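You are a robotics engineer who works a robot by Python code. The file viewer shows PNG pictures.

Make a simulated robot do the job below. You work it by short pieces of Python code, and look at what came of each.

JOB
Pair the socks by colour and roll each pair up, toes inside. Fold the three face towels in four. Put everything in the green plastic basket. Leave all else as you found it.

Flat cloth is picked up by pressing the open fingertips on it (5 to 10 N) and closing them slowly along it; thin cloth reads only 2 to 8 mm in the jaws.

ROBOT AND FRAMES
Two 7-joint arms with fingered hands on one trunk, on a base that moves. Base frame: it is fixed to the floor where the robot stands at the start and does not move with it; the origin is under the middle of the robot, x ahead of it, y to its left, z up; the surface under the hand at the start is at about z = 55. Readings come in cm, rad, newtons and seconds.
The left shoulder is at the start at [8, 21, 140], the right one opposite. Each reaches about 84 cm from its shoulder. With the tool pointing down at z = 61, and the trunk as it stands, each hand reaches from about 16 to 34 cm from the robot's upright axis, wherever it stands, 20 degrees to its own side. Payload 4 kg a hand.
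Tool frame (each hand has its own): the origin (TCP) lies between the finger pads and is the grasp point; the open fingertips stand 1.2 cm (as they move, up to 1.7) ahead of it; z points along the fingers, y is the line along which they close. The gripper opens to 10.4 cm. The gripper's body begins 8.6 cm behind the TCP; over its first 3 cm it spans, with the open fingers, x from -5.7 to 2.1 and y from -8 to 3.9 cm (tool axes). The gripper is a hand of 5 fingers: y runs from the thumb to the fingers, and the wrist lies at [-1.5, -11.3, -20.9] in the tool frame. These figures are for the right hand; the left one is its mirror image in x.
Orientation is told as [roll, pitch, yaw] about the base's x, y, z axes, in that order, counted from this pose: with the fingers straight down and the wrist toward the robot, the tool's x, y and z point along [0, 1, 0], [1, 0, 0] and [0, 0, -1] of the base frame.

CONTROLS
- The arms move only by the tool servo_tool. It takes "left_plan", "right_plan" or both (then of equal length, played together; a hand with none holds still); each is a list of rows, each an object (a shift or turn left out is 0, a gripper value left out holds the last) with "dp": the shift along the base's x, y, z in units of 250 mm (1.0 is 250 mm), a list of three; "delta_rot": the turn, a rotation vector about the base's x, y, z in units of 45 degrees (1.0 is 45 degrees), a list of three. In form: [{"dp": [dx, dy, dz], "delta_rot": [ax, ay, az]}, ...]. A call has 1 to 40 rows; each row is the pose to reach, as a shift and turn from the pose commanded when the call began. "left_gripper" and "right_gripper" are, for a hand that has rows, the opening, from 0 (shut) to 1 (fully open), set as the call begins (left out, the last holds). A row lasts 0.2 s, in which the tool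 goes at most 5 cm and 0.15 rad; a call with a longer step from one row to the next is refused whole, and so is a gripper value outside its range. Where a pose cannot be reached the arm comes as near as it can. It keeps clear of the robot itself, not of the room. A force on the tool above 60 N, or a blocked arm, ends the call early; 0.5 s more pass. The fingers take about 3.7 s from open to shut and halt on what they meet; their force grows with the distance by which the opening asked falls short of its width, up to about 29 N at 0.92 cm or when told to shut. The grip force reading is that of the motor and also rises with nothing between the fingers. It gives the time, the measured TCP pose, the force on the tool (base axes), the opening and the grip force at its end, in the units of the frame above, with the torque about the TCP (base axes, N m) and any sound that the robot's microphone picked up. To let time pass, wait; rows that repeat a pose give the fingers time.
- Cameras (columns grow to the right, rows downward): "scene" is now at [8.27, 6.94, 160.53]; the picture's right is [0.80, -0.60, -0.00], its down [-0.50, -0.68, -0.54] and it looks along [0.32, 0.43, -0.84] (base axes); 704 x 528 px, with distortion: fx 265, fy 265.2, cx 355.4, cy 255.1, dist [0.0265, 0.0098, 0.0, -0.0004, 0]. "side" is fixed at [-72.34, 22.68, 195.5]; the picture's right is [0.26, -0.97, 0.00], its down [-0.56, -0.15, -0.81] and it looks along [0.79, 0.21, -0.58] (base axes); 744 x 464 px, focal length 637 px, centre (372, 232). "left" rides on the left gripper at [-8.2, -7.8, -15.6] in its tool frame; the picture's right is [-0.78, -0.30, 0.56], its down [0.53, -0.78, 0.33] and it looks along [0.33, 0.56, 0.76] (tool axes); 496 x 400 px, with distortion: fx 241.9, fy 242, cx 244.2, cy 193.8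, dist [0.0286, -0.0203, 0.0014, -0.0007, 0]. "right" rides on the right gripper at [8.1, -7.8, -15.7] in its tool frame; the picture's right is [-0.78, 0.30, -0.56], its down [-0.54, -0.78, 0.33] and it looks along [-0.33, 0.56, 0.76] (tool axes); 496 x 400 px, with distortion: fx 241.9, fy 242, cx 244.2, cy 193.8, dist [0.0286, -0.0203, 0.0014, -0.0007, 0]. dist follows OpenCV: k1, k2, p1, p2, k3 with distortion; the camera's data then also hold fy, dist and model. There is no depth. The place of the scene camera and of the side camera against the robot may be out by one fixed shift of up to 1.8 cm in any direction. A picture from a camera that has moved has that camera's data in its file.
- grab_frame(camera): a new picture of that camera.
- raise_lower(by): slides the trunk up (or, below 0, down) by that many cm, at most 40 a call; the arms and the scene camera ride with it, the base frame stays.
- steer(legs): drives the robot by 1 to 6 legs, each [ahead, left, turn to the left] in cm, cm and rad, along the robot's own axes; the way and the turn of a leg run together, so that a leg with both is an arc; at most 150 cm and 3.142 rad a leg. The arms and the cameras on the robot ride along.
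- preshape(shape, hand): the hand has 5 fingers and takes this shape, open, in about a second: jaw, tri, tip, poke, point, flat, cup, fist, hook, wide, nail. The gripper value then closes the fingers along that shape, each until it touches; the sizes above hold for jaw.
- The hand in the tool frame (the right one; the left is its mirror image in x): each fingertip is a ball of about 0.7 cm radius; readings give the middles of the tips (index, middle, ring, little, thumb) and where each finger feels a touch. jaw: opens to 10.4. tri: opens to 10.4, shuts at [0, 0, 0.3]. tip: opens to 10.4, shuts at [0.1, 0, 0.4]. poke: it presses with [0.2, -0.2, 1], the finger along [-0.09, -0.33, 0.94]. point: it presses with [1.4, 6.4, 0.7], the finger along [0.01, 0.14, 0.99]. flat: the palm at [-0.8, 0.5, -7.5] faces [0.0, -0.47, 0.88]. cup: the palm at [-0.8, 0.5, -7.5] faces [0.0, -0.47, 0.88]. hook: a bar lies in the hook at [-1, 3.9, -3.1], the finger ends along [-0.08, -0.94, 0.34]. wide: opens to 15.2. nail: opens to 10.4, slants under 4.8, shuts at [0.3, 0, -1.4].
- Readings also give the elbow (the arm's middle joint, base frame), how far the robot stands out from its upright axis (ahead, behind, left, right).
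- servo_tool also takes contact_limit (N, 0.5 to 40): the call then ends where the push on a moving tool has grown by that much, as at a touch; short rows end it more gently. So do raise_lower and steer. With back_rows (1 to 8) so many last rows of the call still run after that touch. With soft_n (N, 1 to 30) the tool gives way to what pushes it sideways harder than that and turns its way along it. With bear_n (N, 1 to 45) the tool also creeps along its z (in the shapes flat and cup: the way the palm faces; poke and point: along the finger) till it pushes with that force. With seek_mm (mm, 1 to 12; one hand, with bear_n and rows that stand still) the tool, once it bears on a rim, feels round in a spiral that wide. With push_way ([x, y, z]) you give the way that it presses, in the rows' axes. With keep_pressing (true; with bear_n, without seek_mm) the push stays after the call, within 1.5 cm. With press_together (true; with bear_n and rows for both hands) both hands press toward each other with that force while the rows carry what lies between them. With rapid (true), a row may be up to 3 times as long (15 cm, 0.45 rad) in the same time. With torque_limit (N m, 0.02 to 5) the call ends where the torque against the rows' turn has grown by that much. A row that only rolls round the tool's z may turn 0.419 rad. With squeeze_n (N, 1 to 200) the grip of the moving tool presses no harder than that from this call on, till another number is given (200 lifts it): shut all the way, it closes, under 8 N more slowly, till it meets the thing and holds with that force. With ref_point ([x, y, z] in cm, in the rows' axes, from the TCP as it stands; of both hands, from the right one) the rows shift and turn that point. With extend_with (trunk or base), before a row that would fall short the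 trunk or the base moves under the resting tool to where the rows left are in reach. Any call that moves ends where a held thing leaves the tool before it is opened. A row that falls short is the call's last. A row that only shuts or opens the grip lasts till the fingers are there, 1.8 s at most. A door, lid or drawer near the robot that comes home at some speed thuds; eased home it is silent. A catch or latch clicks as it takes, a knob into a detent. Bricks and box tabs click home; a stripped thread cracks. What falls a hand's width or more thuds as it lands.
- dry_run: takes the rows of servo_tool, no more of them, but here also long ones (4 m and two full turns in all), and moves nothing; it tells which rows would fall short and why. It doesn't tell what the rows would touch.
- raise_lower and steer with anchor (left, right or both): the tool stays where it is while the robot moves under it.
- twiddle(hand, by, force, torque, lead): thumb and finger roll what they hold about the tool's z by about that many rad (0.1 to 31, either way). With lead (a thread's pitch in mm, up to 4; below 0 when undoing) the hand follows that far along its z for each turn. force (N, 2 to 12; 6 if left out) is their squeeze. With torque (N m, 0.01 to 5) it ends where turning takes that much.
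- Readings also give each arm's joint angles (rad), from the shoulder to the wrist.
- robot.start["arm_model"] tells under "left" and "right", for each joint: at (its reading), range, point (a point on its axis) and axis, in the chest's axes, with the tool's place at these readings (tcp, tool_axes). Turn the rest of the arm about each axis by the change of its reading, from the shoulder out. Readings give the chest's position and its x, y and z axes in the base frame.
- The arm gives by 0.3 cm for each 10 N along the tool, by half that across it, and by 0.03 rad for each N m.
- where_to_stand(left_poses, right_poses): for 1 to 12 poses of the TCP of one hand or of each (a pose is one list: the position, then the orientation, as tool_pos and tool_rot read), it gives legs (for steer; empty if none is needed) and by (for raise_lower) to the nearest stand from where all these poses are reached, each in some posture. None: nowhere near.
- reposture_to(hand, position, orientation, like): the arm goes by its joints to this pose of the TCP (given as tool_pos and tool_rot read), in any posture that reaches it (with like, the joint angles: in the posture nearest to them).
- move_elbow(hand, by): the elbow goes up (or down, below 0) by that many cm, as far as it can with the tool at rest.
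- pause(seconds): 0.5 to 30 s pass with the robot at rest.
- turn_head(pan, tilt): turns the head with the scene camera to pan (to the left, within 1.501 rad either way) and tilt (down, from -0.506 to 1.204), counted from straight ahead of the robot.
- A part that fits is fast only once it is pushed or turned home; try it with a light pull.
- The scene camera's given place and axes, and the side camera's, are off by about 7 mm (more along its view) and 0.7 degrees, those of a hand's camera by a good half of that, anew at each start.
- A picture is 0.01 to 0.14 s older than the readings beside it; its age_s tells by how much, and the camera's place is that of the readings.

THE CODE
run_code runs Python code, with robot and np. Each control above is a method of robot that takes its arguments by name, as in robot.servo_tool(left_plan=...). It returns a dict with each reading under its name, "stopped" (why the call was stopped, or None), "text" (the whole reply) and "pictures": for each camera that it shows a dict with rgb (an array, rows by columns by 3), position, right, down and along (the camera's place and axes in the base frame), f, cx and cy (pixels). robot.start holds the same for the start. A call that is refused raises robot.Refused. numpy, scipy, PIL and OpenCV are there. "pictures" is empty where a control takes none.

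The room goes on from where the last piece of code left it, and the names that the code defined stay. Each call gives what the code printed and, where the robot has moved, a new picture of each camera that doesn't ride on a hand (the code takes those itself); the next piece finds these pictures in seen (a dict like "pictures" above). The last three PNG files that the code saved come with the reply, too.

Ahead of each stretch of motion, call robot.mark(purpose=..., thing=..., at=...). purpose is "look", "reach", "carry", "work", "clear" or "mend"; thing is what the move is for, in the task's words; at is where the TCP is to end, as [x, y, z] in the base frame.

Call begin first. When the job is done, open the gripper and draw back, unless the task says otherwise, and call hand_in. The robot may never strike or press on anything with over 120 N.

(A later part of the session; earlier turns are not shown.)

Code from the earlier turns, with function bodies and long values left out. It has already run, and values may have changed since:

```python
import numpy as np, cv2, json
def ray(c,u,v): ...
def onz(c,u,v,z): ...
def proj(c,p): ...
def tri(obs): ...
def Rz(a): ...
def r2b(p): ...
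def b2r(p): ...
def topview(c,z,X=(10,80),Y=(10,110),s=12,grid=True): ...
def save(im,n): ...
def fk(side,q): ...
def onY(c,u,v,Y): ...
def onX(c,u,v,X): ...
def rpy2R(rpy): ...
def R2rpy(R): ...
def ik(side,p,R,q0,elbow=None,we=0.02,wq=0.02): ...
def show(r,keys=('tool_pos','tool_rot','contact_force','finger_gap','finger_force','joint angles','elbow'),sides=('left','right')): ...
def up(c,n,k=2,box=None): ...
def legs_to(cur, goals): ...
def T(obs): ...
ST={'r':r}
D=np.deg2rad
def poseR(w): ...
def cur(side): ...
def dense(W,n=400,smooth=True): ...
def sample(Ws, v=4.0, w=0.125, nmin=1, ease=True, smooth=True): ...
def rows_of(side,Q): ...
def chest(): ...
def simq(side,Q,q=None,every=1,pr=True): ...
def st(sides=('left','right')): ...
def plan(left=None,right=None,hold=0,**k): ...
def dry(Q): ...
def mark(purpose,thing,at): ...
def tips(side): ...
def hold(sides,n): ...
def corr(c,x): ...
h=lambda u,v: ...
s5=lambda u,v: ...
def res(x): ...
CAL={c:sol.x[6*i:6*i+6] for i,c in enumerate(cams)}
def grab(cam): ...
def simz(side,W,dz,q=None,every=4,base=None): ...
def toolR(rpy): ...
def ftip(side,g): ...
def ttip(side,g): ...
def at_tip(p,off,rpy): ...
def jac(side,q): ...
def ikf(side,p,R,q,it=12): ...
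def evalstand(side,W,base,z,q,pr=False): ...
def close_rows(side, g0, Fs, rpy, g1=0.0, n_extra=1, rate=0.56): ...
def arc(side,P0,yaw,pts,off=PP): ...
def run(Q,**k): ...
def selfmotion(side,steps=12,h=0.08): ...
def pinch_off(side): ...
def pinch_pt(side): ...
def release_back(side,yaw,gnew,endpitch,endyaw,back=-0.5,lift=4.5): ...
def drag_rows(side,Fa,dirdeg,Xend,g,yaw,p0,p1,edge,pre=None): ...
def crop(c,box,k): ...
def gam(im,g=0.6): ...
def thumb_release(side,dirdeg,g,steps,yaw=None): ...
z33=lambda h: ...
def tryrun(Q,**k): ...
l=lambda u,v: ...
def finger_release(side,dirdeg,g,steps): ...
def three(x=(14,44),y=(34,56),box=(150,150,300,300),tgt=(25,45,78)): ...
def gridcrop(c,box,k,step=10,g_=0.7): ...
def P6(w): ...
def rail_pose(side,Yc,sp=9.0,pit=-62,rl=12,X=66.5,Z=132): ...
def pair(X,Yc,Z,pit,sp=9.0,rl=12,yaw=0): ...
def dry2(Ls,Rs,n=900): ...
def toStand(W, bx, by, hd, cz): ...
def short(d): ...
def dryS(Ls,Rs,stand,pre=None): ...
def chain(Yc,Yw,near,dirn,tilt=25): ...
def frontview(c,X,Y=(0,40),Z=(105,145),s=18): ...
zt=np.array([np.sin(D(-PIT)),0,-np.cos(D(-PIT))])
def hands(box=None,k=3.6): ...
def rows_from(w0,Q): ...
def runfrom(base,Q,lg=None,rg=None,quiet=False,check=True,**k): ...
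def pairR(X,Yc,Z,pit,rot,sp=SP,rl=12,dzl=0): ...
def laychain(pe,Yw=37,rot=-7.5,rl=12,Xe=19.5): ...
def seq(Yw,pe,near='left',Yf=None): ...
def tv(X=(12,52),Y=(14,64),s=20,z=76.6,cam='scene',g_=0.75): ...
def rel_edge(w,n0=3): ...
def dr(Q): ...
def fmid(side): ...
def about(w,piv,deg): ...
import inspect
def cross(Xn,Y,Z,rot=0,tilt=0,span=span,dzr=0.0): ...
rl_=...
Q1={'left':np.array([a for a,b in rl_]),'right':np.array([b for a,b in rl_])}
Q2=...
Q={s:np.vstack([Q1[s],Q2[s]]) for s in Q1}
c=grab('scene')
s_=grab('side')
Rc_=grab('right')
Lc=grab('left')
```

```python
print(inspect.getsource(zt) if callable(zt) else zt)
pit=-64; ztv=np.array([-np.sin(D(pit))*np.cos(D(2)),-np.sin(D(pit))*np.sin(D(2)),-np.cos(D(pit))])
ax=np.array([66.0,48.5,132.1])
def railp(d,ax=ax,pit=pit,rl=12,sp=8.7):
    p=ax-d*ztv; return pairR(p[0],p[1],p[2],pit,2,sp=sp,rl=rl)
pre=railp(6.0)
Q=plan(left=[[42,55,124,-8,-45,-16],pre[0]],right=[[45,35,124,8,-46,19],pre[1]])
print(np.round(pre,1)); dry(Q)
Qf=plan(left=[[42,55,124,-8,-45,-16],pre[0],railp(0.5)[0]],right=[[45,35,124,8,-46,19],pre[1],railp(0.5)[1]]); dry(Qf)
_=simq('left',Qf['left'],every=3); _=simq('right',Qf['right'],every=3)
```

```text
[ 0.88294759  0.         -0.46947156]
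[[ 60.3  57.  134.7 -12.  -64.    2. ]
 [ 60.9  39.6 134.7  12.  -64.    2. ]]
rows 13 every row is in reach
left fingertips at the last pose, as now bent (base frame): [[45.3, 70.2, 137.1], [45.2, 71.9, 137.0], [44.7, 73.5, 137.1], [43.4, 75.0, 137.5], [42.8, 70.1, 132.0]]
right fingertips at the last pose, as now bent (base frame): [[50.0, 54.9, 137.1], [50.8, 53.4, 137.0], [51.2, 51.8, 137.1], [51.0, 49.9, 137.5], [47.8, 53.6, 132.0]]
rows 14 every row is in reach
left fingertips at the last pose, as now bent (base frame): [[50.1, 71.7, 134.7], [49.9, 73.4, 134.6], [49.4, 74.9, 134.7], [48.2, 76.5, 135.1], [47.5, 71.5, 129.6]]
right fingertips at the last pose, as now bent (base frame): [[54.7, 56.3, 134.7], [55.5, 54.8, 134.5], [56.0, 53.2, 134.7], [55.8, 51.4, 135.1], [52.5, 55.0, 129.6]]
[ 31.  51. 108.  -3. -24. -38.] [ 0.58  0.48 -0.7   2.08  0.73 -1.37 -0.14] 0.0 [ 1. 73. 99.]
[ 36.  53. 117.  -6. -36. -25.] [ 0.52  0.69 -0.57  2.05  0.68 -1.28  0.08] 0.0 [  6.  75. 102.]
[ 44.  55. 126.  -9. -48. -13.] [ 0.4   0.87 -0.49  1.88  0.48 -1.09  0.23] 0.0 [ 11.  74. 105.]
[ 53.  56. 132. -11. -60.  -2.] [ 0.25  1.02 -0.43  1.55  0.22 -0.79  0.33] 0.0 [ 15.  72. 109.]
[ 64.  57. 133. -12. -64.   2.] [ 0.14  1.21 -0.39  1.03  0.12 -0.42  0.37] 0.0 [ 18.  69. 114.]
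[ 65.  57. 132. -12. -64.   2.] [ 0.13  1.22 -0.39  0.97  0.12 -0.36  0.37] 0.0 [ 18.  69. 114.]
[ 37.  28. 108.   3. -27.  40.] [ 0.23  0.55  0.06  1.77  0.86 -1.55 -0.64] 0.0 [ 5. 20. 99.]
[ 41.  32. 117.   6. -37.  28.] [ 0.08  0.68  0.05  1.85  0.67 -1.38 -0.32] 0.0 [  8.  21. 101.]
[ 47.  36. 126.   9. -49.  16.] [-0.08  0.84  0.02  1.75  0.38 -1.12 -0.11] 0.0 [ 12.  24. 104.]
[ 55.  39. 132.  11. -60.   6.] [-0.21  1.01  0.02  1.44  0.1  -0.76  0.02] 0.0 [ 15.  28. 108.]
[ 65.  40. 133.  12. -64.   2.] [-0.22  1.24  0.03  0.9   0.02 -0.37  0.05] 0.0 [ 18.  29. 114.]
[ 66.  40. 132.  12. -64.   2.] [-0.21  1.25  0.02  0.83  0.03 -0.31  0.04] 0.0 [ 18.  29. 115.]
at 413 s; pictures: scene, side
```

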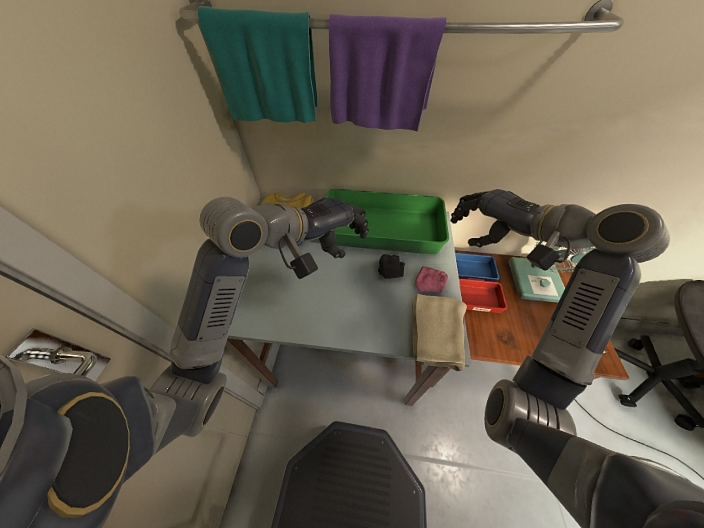

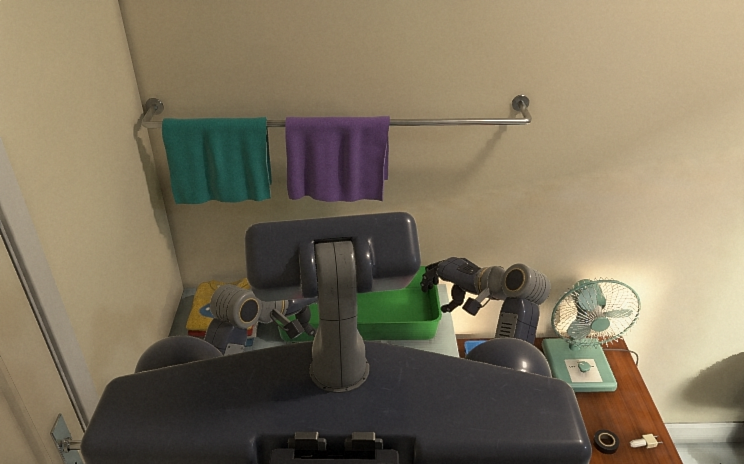

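```python
mark('reach','purple face towel',railp(0.5)[0])
r=tryrun(Q,lg=4.2,rg=4.2)
Lc=grab('left'); Rc_=grab('right'); Sc=grab('scene')
def drawrail(c,ax,col=(255,0,0)):
    im=np.ascontiguousarray(cv2.resize(gam(c['rgb'],0.7),None,fx=2,fy=2,interpolation=cv2.INTER_CUBIC))
    ys=np.arange(15,92,1.0); P=np.stack([ax[0]-0.035*(ys-ax[1]),ys,np.full_like(ys,ax[2])],1)
    Pb=r2b(P); ok=(Pb-np.array(c['position']))@np.array(c['along'])>5
    for u,v in proj(c,Pb[ok]):
        if 0<u<c['rgb'].shape[1] and 0<v<c['rgb'].shape[0]: cv2.circle(im,(int(u*2+0.5),int(v*2+0.5)),1,col,-1)
    return im
save(np.hstack([drawrail(Lc,ax),drawrail(Rc_,ax)]),'a.png')
```

```text
t 416.6 stopped: None chest z 125.93
  left [60.3, 57.0, 134.6, -12.0, -64.0, 2.2] F [-3.6, 0.6, -1.1] gap 4.18 gf 0.0 q [0.15, 1.14, -0.37, 1.25, 0.08, -0.57, 0.37] elb [17.0, 70.0, 112.0]
  right [61.0, 39.6, 134.6, 12.2, -64.0, 2.0] F [-0.4, -0.5, -0.2] gap 4.27 gf 0.1 q [-0.22, 1.16, 0.02, 1.14, 0.0, -0.52, 0.08] elb [17.0, 29.0, 112.0]
at 417 s; pictures: scene, side, a.png
```

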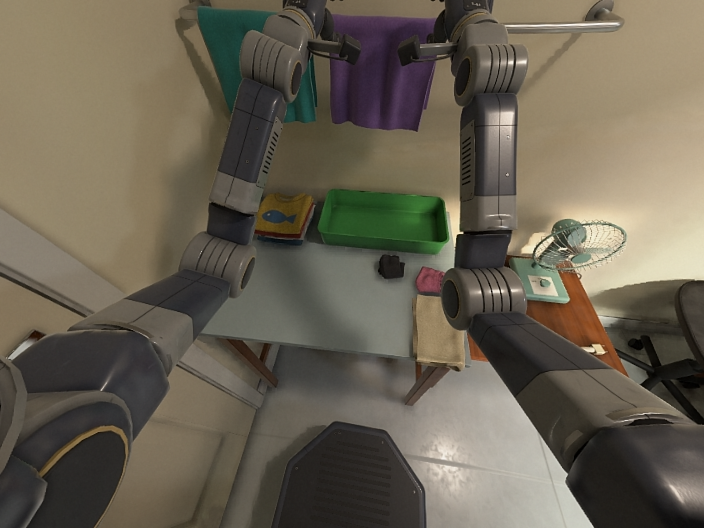

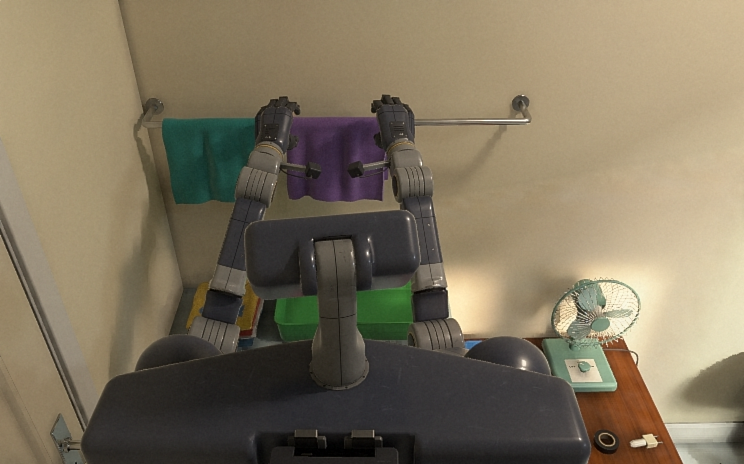

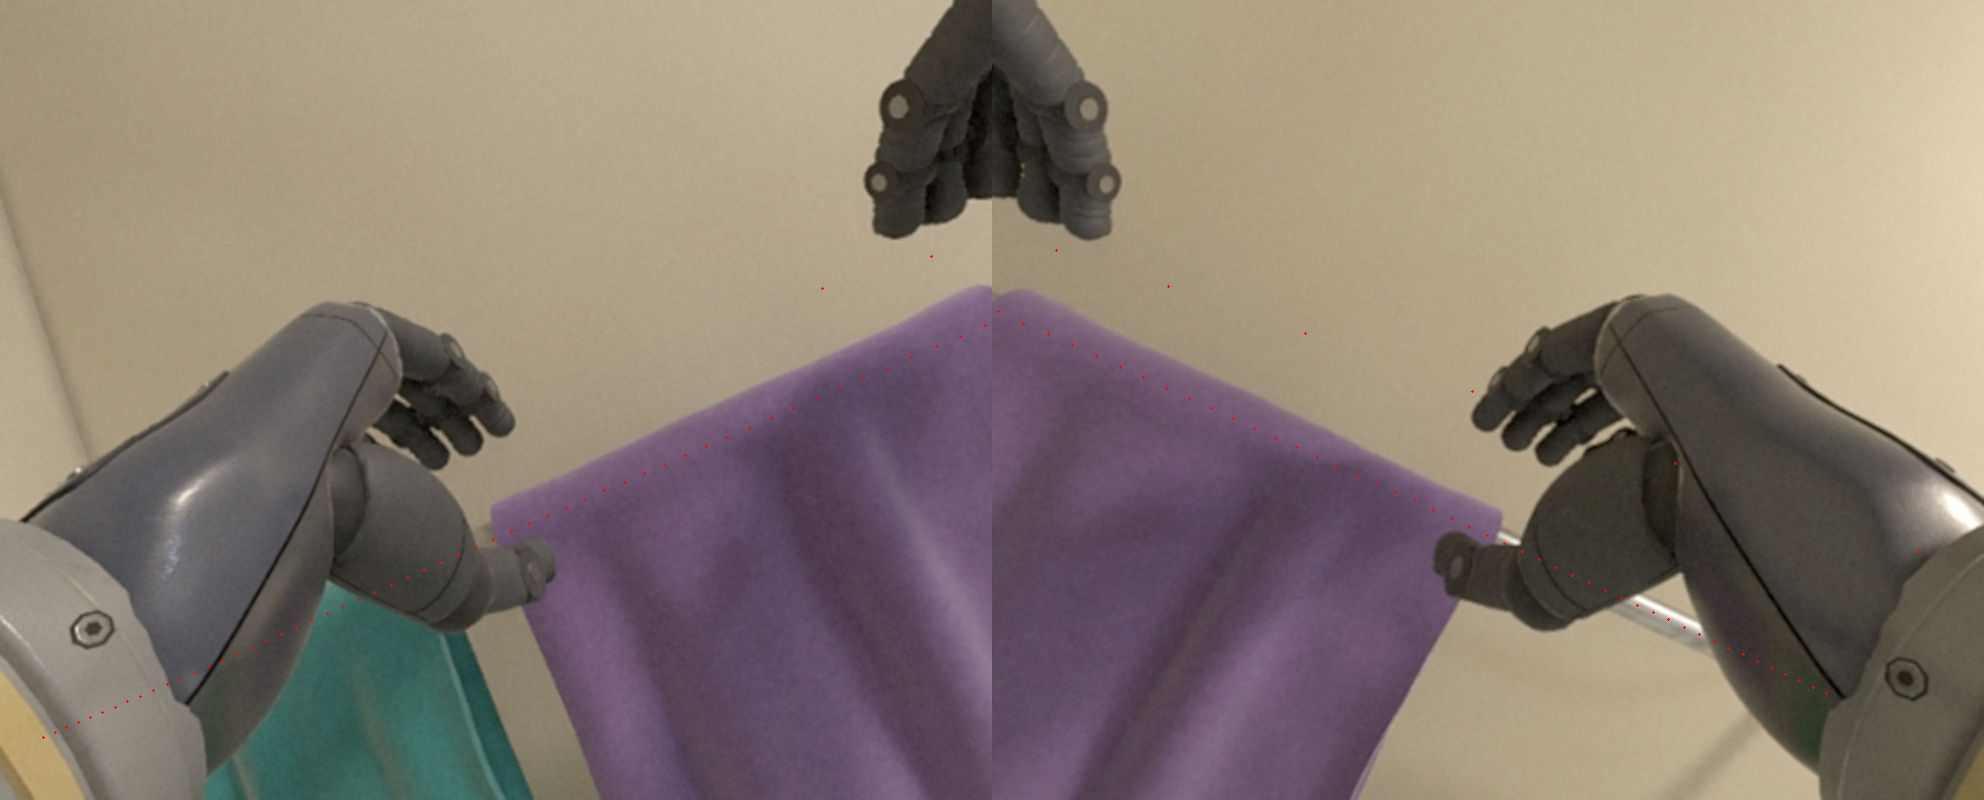

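```python
save(np.hstack([gridcrop(Lc,(225,230,285,290),8),gridcrop(Rc_,(0,125,60,185),8),gridcrop(Lc,(436,125,496,185),8),gridcrop(Rc_,(215,230,275,290),8)]),'a.png')
print(T([(Lc,249,251),(Rc_,14,144.5)]),T([(Lc,491,143),(Rc_,252,255)]))
print(b2r(Lc['position']),b2r(Rc_['position']))
```

```text
(array([ 63.6,  58.3, 133.6]), [0.18, 0.18]) (array([ 64.3,  37.8, 133.6]), [0.11, 0.11])
[ 41.95184962  51.78476232 135.46272621] [ 42.4772492   43.78424644 135.11315942]
at 417 s; pictures: a.png
```

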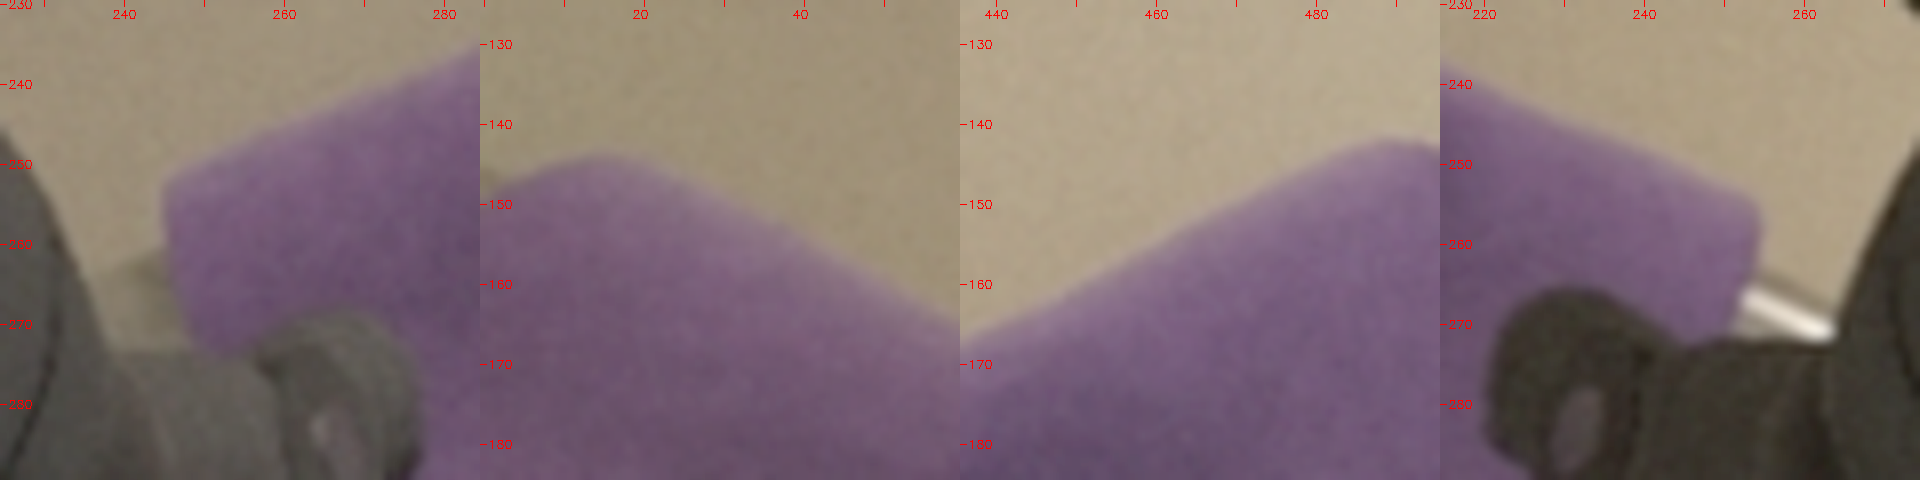

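```python
save(np.vstack([gam(frontview(Lc,64.5,Y=(34,64),Z=(124,136),s=50),0.6),gam(frontview(Rc_,64.5,Y=(34,64),Z=(124,136),s=50),0.6)]),'a.png')
```

```text
at 417 s; pictures: a.png
```

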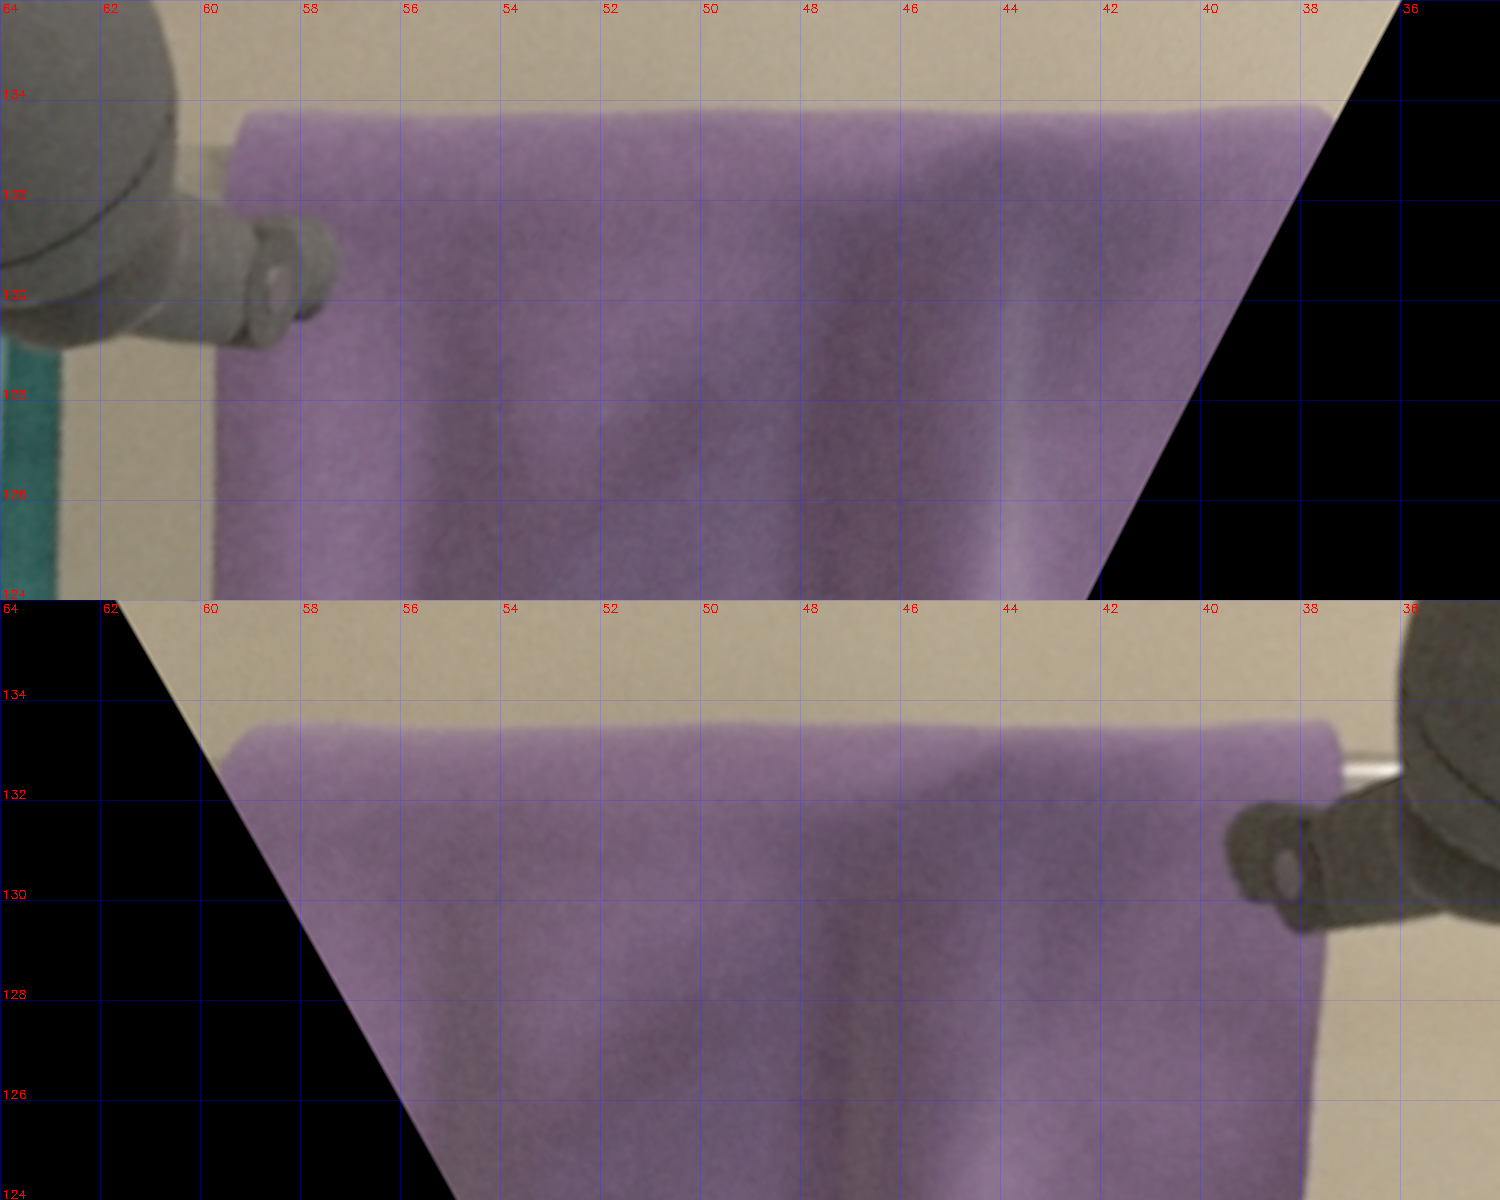

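```python
ax=np.array([65.95,48.3,132.1])
gp=railp(0.5,ax=ax)
Q=plan(left=[gp[0]],right=[gp[1]],v=1.6)
r=tryrun(Q,lg=4.2,rg=4.2)
im0=hands()
basep={'left':np.array(gp[0]),'right':np.array(gp[1])}
r=runfrom(basep,{s:np.array([basep[s]]*9) for s in basep},lg=0,rg=0,squeeze_n=6)
for s in ('left','right'):
    t=np.array(ST['r'][s+'_fingertips']); print(s,np.linalg.norm(t[0]-t[4]).round(2),t.round(2).tolist()); print(b2r(tips(s)).round(1).tolist())
print([l for l in r['text'].split('\n') if 'touch' in l or 'feel' in l])
save(np.vstack([im0,hands()]),'a.png')
```

```text
t 418.8 stopped: None chest z 125.93
  left [65.2, 56.9, 132.4, -11.9, -63.9, 1.7] F [-3.1, 2.4, -1.5] gap 4.18 gf 0.1 q [0.12, 1.21, -0.37, 1.0, 0.11, -0.38, 0.36] elb [18.0, 69.0, 114.0]
  right [65.8, 39.6, 132.4, 12.2, -63.9, 1.5] F [-1.0, -0.4, 0.8] gap 4.27 gf 0.0 q [-0.2, 1.24, 0.02, 0.87, 0.02, -0.34, 0.06] elb [18.0, 29.0, 114.0]
t 422.6 stopped: None chest z 125.94
  left [64.7, 56.9, 133.0, -12.1, -64.5, 1.7] F [-7.2, 1.9, 3.0] gap 0.71 gf 6.2 q [0.12, 1.21, -0.38, 1.0, 0.11, -0.38, 0.36] elb [18.0, 69.0, 114.0]
  right [65.3, 39.6, 133.0, 12.0, -64.5, 1.7] F [-4.2, -1.0, 4.9] gap 0.56 gf 6.4 q [-0.2, 1.24, 0.01, 0.87, 0.03, -0.33, 0.06] elb [18.0, 28.0, 114.0]
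left 1.96 [[-0.62, 0.88, 0.48], [1.13, 1.41, 0.4], [2.82, 1.21, 0.06], [4.27, 0.78, -1.14], [0.0, -0.97, 0.28]]
[[65.4, 56.2, 133.6], [65.8, 57.9, 134.0], [65.7, 59.6, 133.8], [64.7, 61.3, 133.8], [64.5, 56.8, 132.0]]
right 1.99 [[0.63, 0.51, 0.33], [-0.97, 1.01, 0.44], [-2.75, 1.05, -0.05], [-4.27, 0.39, -1.16], [-0.14, -1.32, 0.18]]
[[65.7, 40.3, 133.4], [66.3, 38.8, 133.7], [66.3, 37.0, 133.8], [65.4, 35.2, 133.5], [64.9, 39.5, 131.8]]
[]
at 423 s; pictures: scene, side, a.png
```

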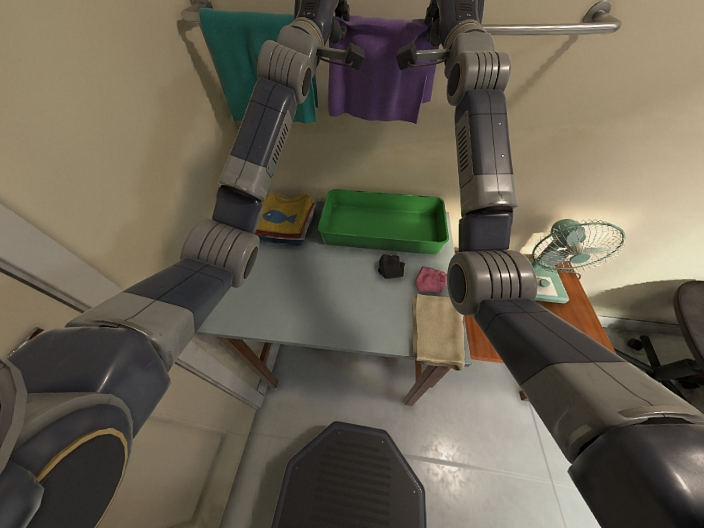

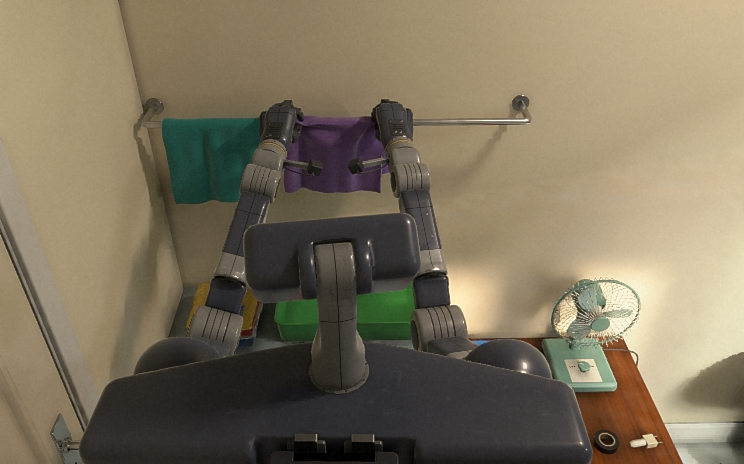

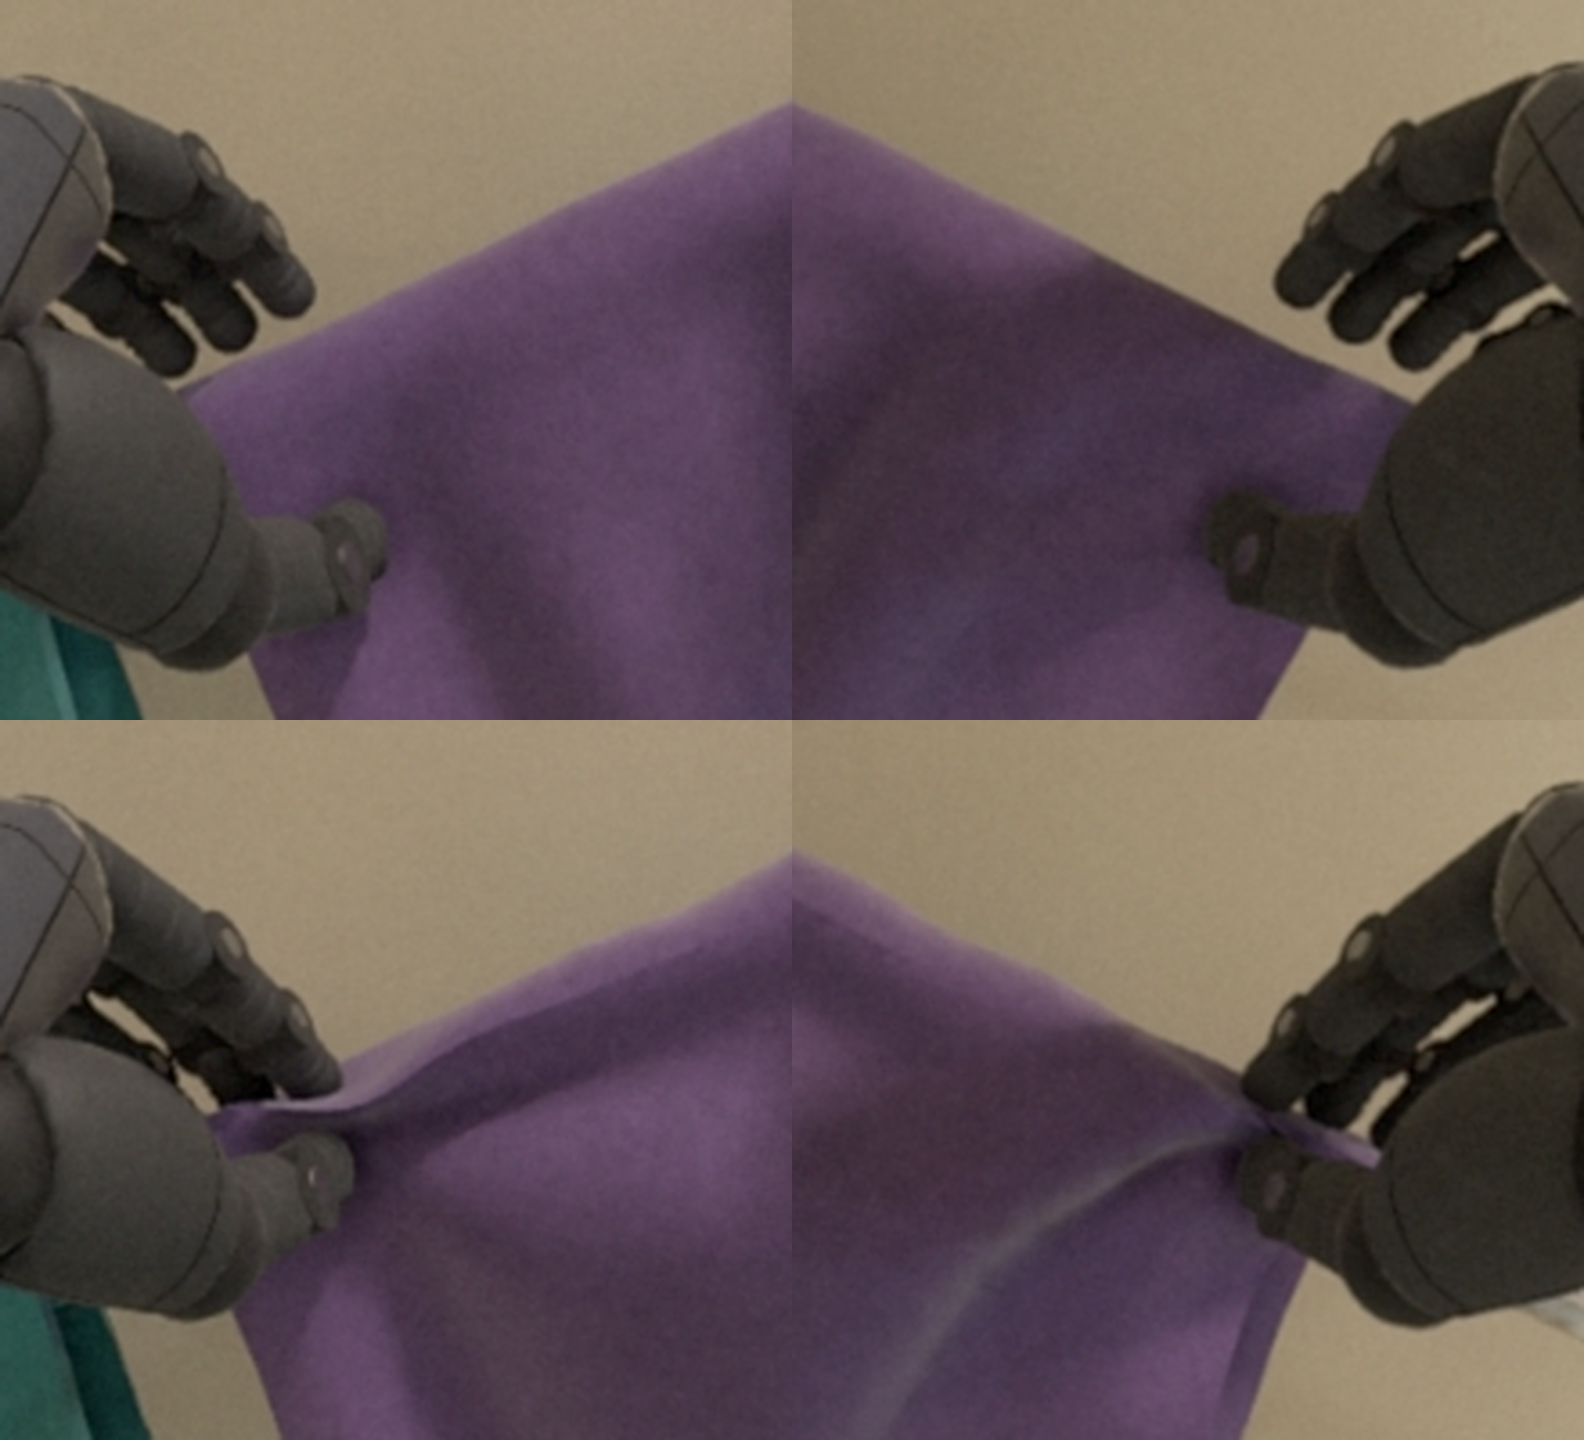

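```python
c=grab('scene'); s_=grab('side'); Lc=grab('left'); Rc_=grab('right')
save(np.vstack([gam(frontview(c,65.0,Y=(30,70),Z=(108,138),s=20),0.6),gam(frontview(s_,65.0,Y=(30,70),Z=(108,138),s=20),0.6)]),'a.png')
save(np.hstack([gam(crop(Lc,(200,200,330,290),7),0.5),gam(crop(Rc_,(166,200,296,290),7),0.5)]),'b.png')
print(r['text'])
```

```text
clock: 422.6
left_tool_pos: [48.02, 71.49, 132.99]
left_tool_rot: [-0.211, -1.126, 0.288]
left_contact_force: [-7.4, 0.0, 3.0]
left_mean force: [-5.18, 0.8, 1.75]
left_moment: [0.25, -0.31, -0.26]
left_finger_gap: 0.71
left_finger_force: 6.2
left_shape: jaw
left_fingertips: [[-0.62, 0.88, 0.48], [1.13, 1.41, 0.4], [2.82, 1.21, 0.06], [4.27, 0.78, -1.14], [0.0, -0.97, 0.28]]
left_joint angles: [0.12, 1.211, -0.375, 0.997, 0.112, -0.377, 0.356]
left_elbow: [0.0, 71.3, 113.7]
right_tool_pos: [53.01, 54.99, 133.04]
right_tool_rot: [0.209, -1.126, 0.288]
right_contact_force: [-3.8, -2.0, 4.9]
right_mean force: [-1.61, -1.09, 3.81]
right_moment: [-0.07, -0.12, 0.39]
right_finger_gap: 0.56
right_finger_force: 6.4
right_shape: jaw
right_fingertips: [[0.63, 0.51, 0.33], [-0.97, 1.01, 0.44], [-2.75, 1.05, -0.05], [-4.27, 0.39, -1.16], [-0.14, -1.32, 0.18]]
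right_joint angles: [-0.201, 1.243, 0.01, 0.867, 0.026, -0.332, 0.059]
right_elbow: [10.3, 32.1, 114.4]
left joints allow a turn about the tool's z of: [0.175, -1.92]
right joints allow a turn about the tool's z of: [0.349, -0.175]
trunk travel left (down, up): [-63.4, 20.6]
robot x, y, heading: [-27.3, 38.16, 0.257]
stands out: [84.0, 27.0, 31.0, 29.0]
chest position: [-27.71, 38.23, 125.94]
chest axes: [[0.9676, 0.2524, 0.0003], [-0.2524, 0.9676, -0.0003], [-0.0004, 0.0002, 1.0]]
head pan, tilt: [0.148, 0.901]
at 423 s; pictures: a.png, b.png
```

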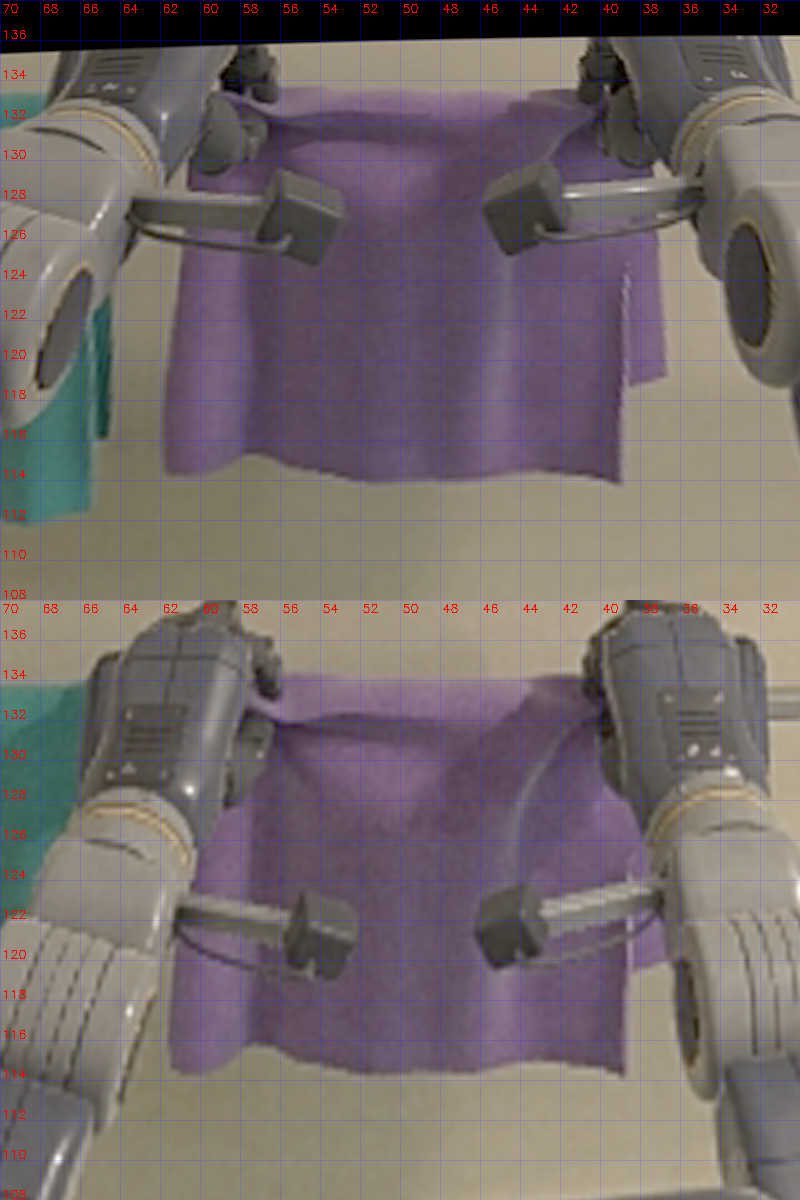

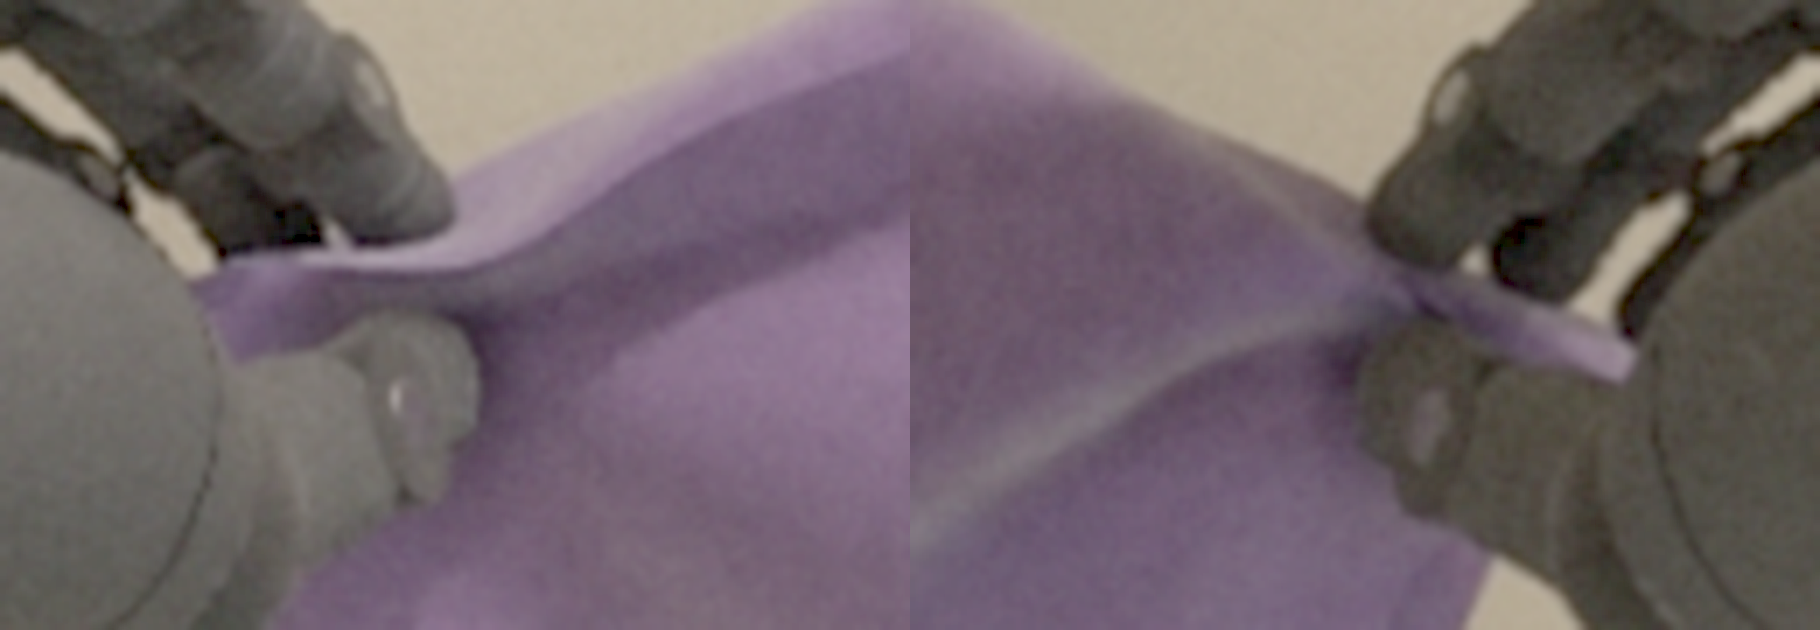

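```python
save(np.hstack([gridcrop(Lc,(96,100,496,400),2.4,step=20,g_=0.6),gridcrop(Rc_,(0,100,400,400),2.4,step=20,g_=0.6)]),'a.png')
save(np.hstack([gridcrop(c,(390,10,450,135),7,g_=0.6),gridcrop(s_,(360,85,410,210),7,g_=0.6)]),'b.png')
```

```text
at 423 s; pictures: a.png, b.png
```

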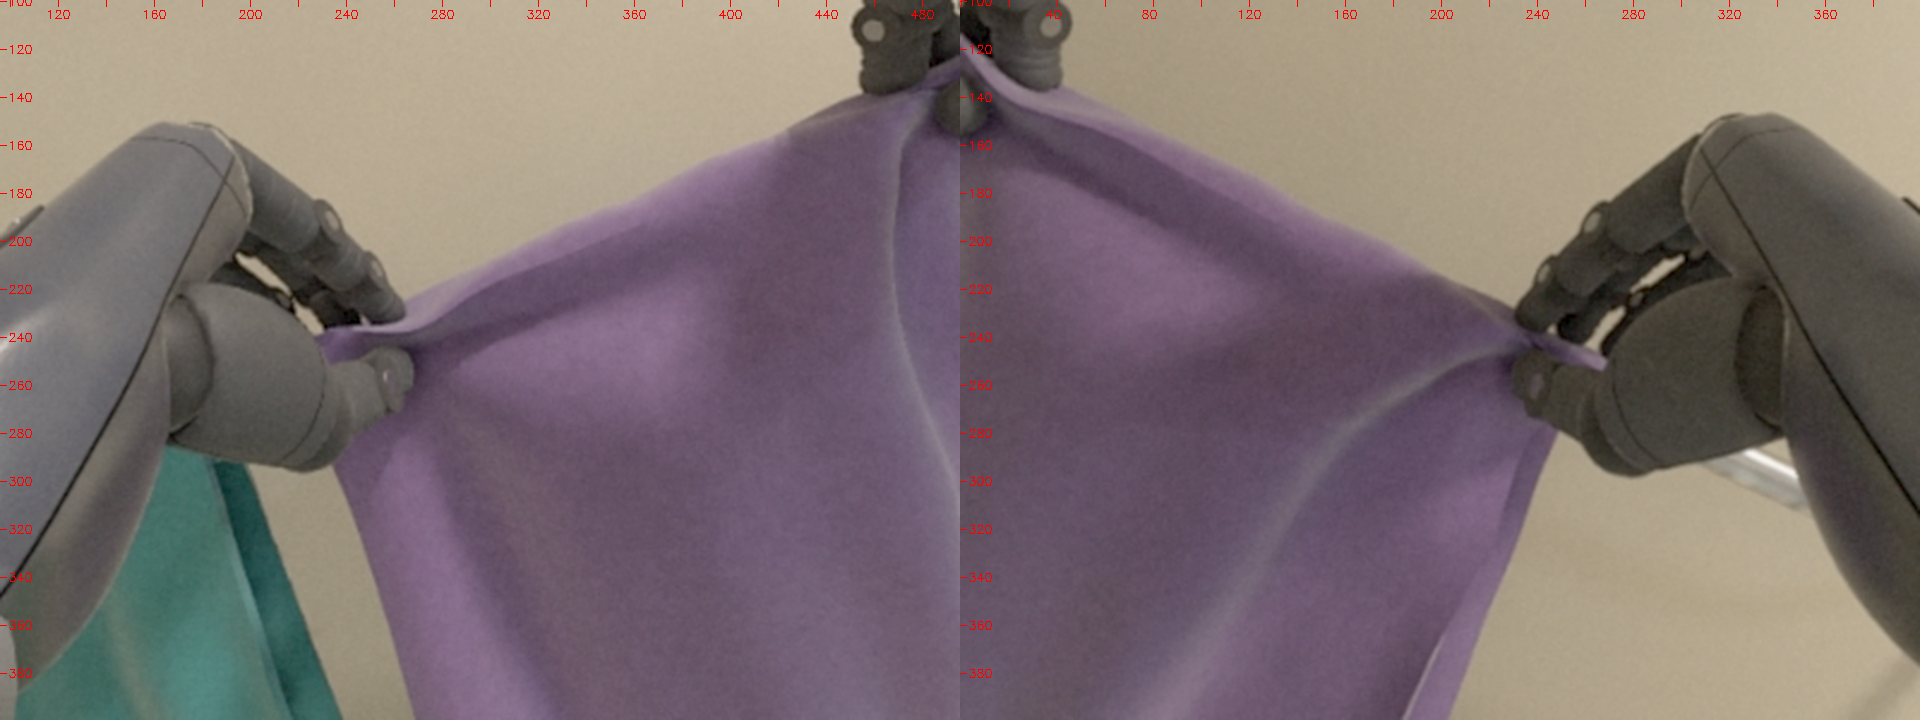

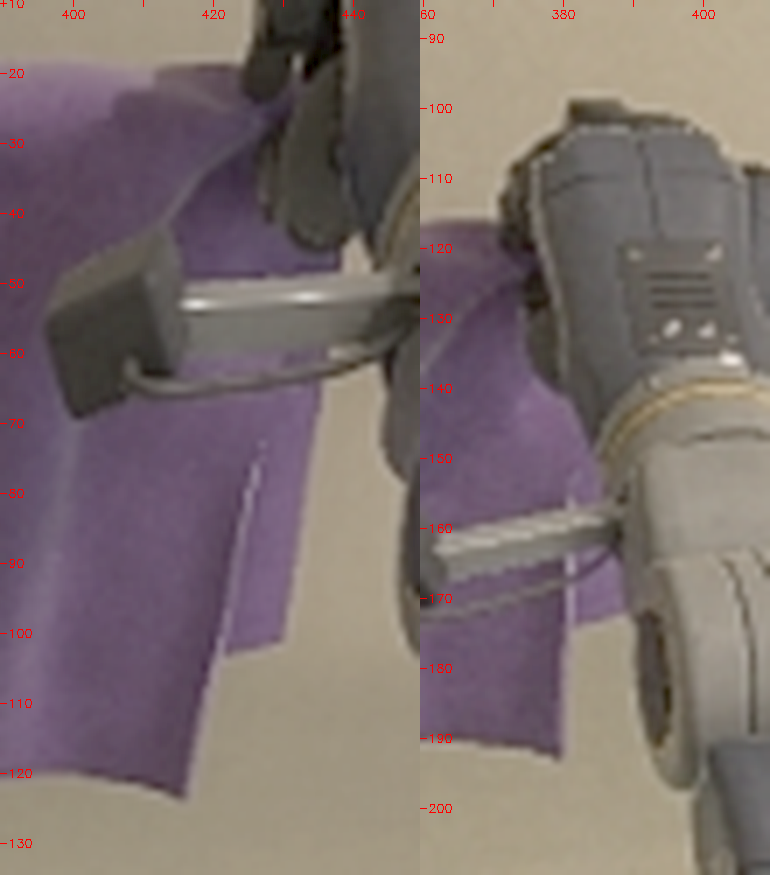

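```python
mark('work','purple face towel',railp(3.1,ax=ax)[0])
ds=[0.7,0.9,1.15,1.4,1.7,2.0,2.35,2.7,3.1]
Q={'left':np.array([railp(d,ax=ax)[0] for d in ds]),'right':np.array([railp(d,ax=ax)[1] for d in ds])}
r=runfrom(basep,Q,lg=0,rg=0,squeeze_n=14)
for s in ('left','right'):
    t=np.array(ST['r'][s+'_fingertips']); print(s,np.linalg.norm(t[0]-t[4]).round(2),t.round(2).tolist())
c=grab('scene'); s_=grab('side'); Lc=grab('left'); Rc_=grab('right')
save(np.vstack([gam(frontview(c,64.0,Y=(30,70),Z=(108,138),s=20),0.6),gam(frontview(s_,64.0,Y=(30,70),Z=(108,138),s=20),0.6)]),'a.png')
save(np.hstack([gridcrop(Lc,(96,100,496,400),2.4,step=20,g_=0.6),gridcrop(Rc_,(0,100,400,400),2.4,step=20,g_=0.6)]),'b.png')
```

```text
t 425.6 stopped: None chest z 125.85
  left [62.8, 56.8, 133.5, -12.0, -63.9, 1.8] F [0.0, 0.1, -2.1] gap 0.53 gf 14.1 q [0.14, 1.18, -0.39, 1.13, 0.1, -0.48, 0.38] elb [18.0, 70.0, 113.0]
  right [63.5, 39.5, 133.5, 12.2, -63.9, 1.5] F [0.2, -1.7, 0.4] gap 0.0 gf 13.8 q [-0.22, 1.2, 0.02, 1.01, 0.0, -0.44, 0.07] elb [18.0, 29.0, 113.0]
left 1.84 [[-0.69, 0.96, 0.55], [1.09, 1.14, 0.29], [2.75, 1.02, -0.1], [4.23, 0.67, -1.2], [-0.08, -0.74, 0.21]]
right 1.75 [[0.59, 0.47, 0.45], [-1.07, 0.62, 0.46], [-2.83, 0.74, -0.17], [-4.33, 0.2, -1.18], [-0.15, -1.11, 0.36]]
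at 426 s; pictures: scene, side, a.png, b.png
```

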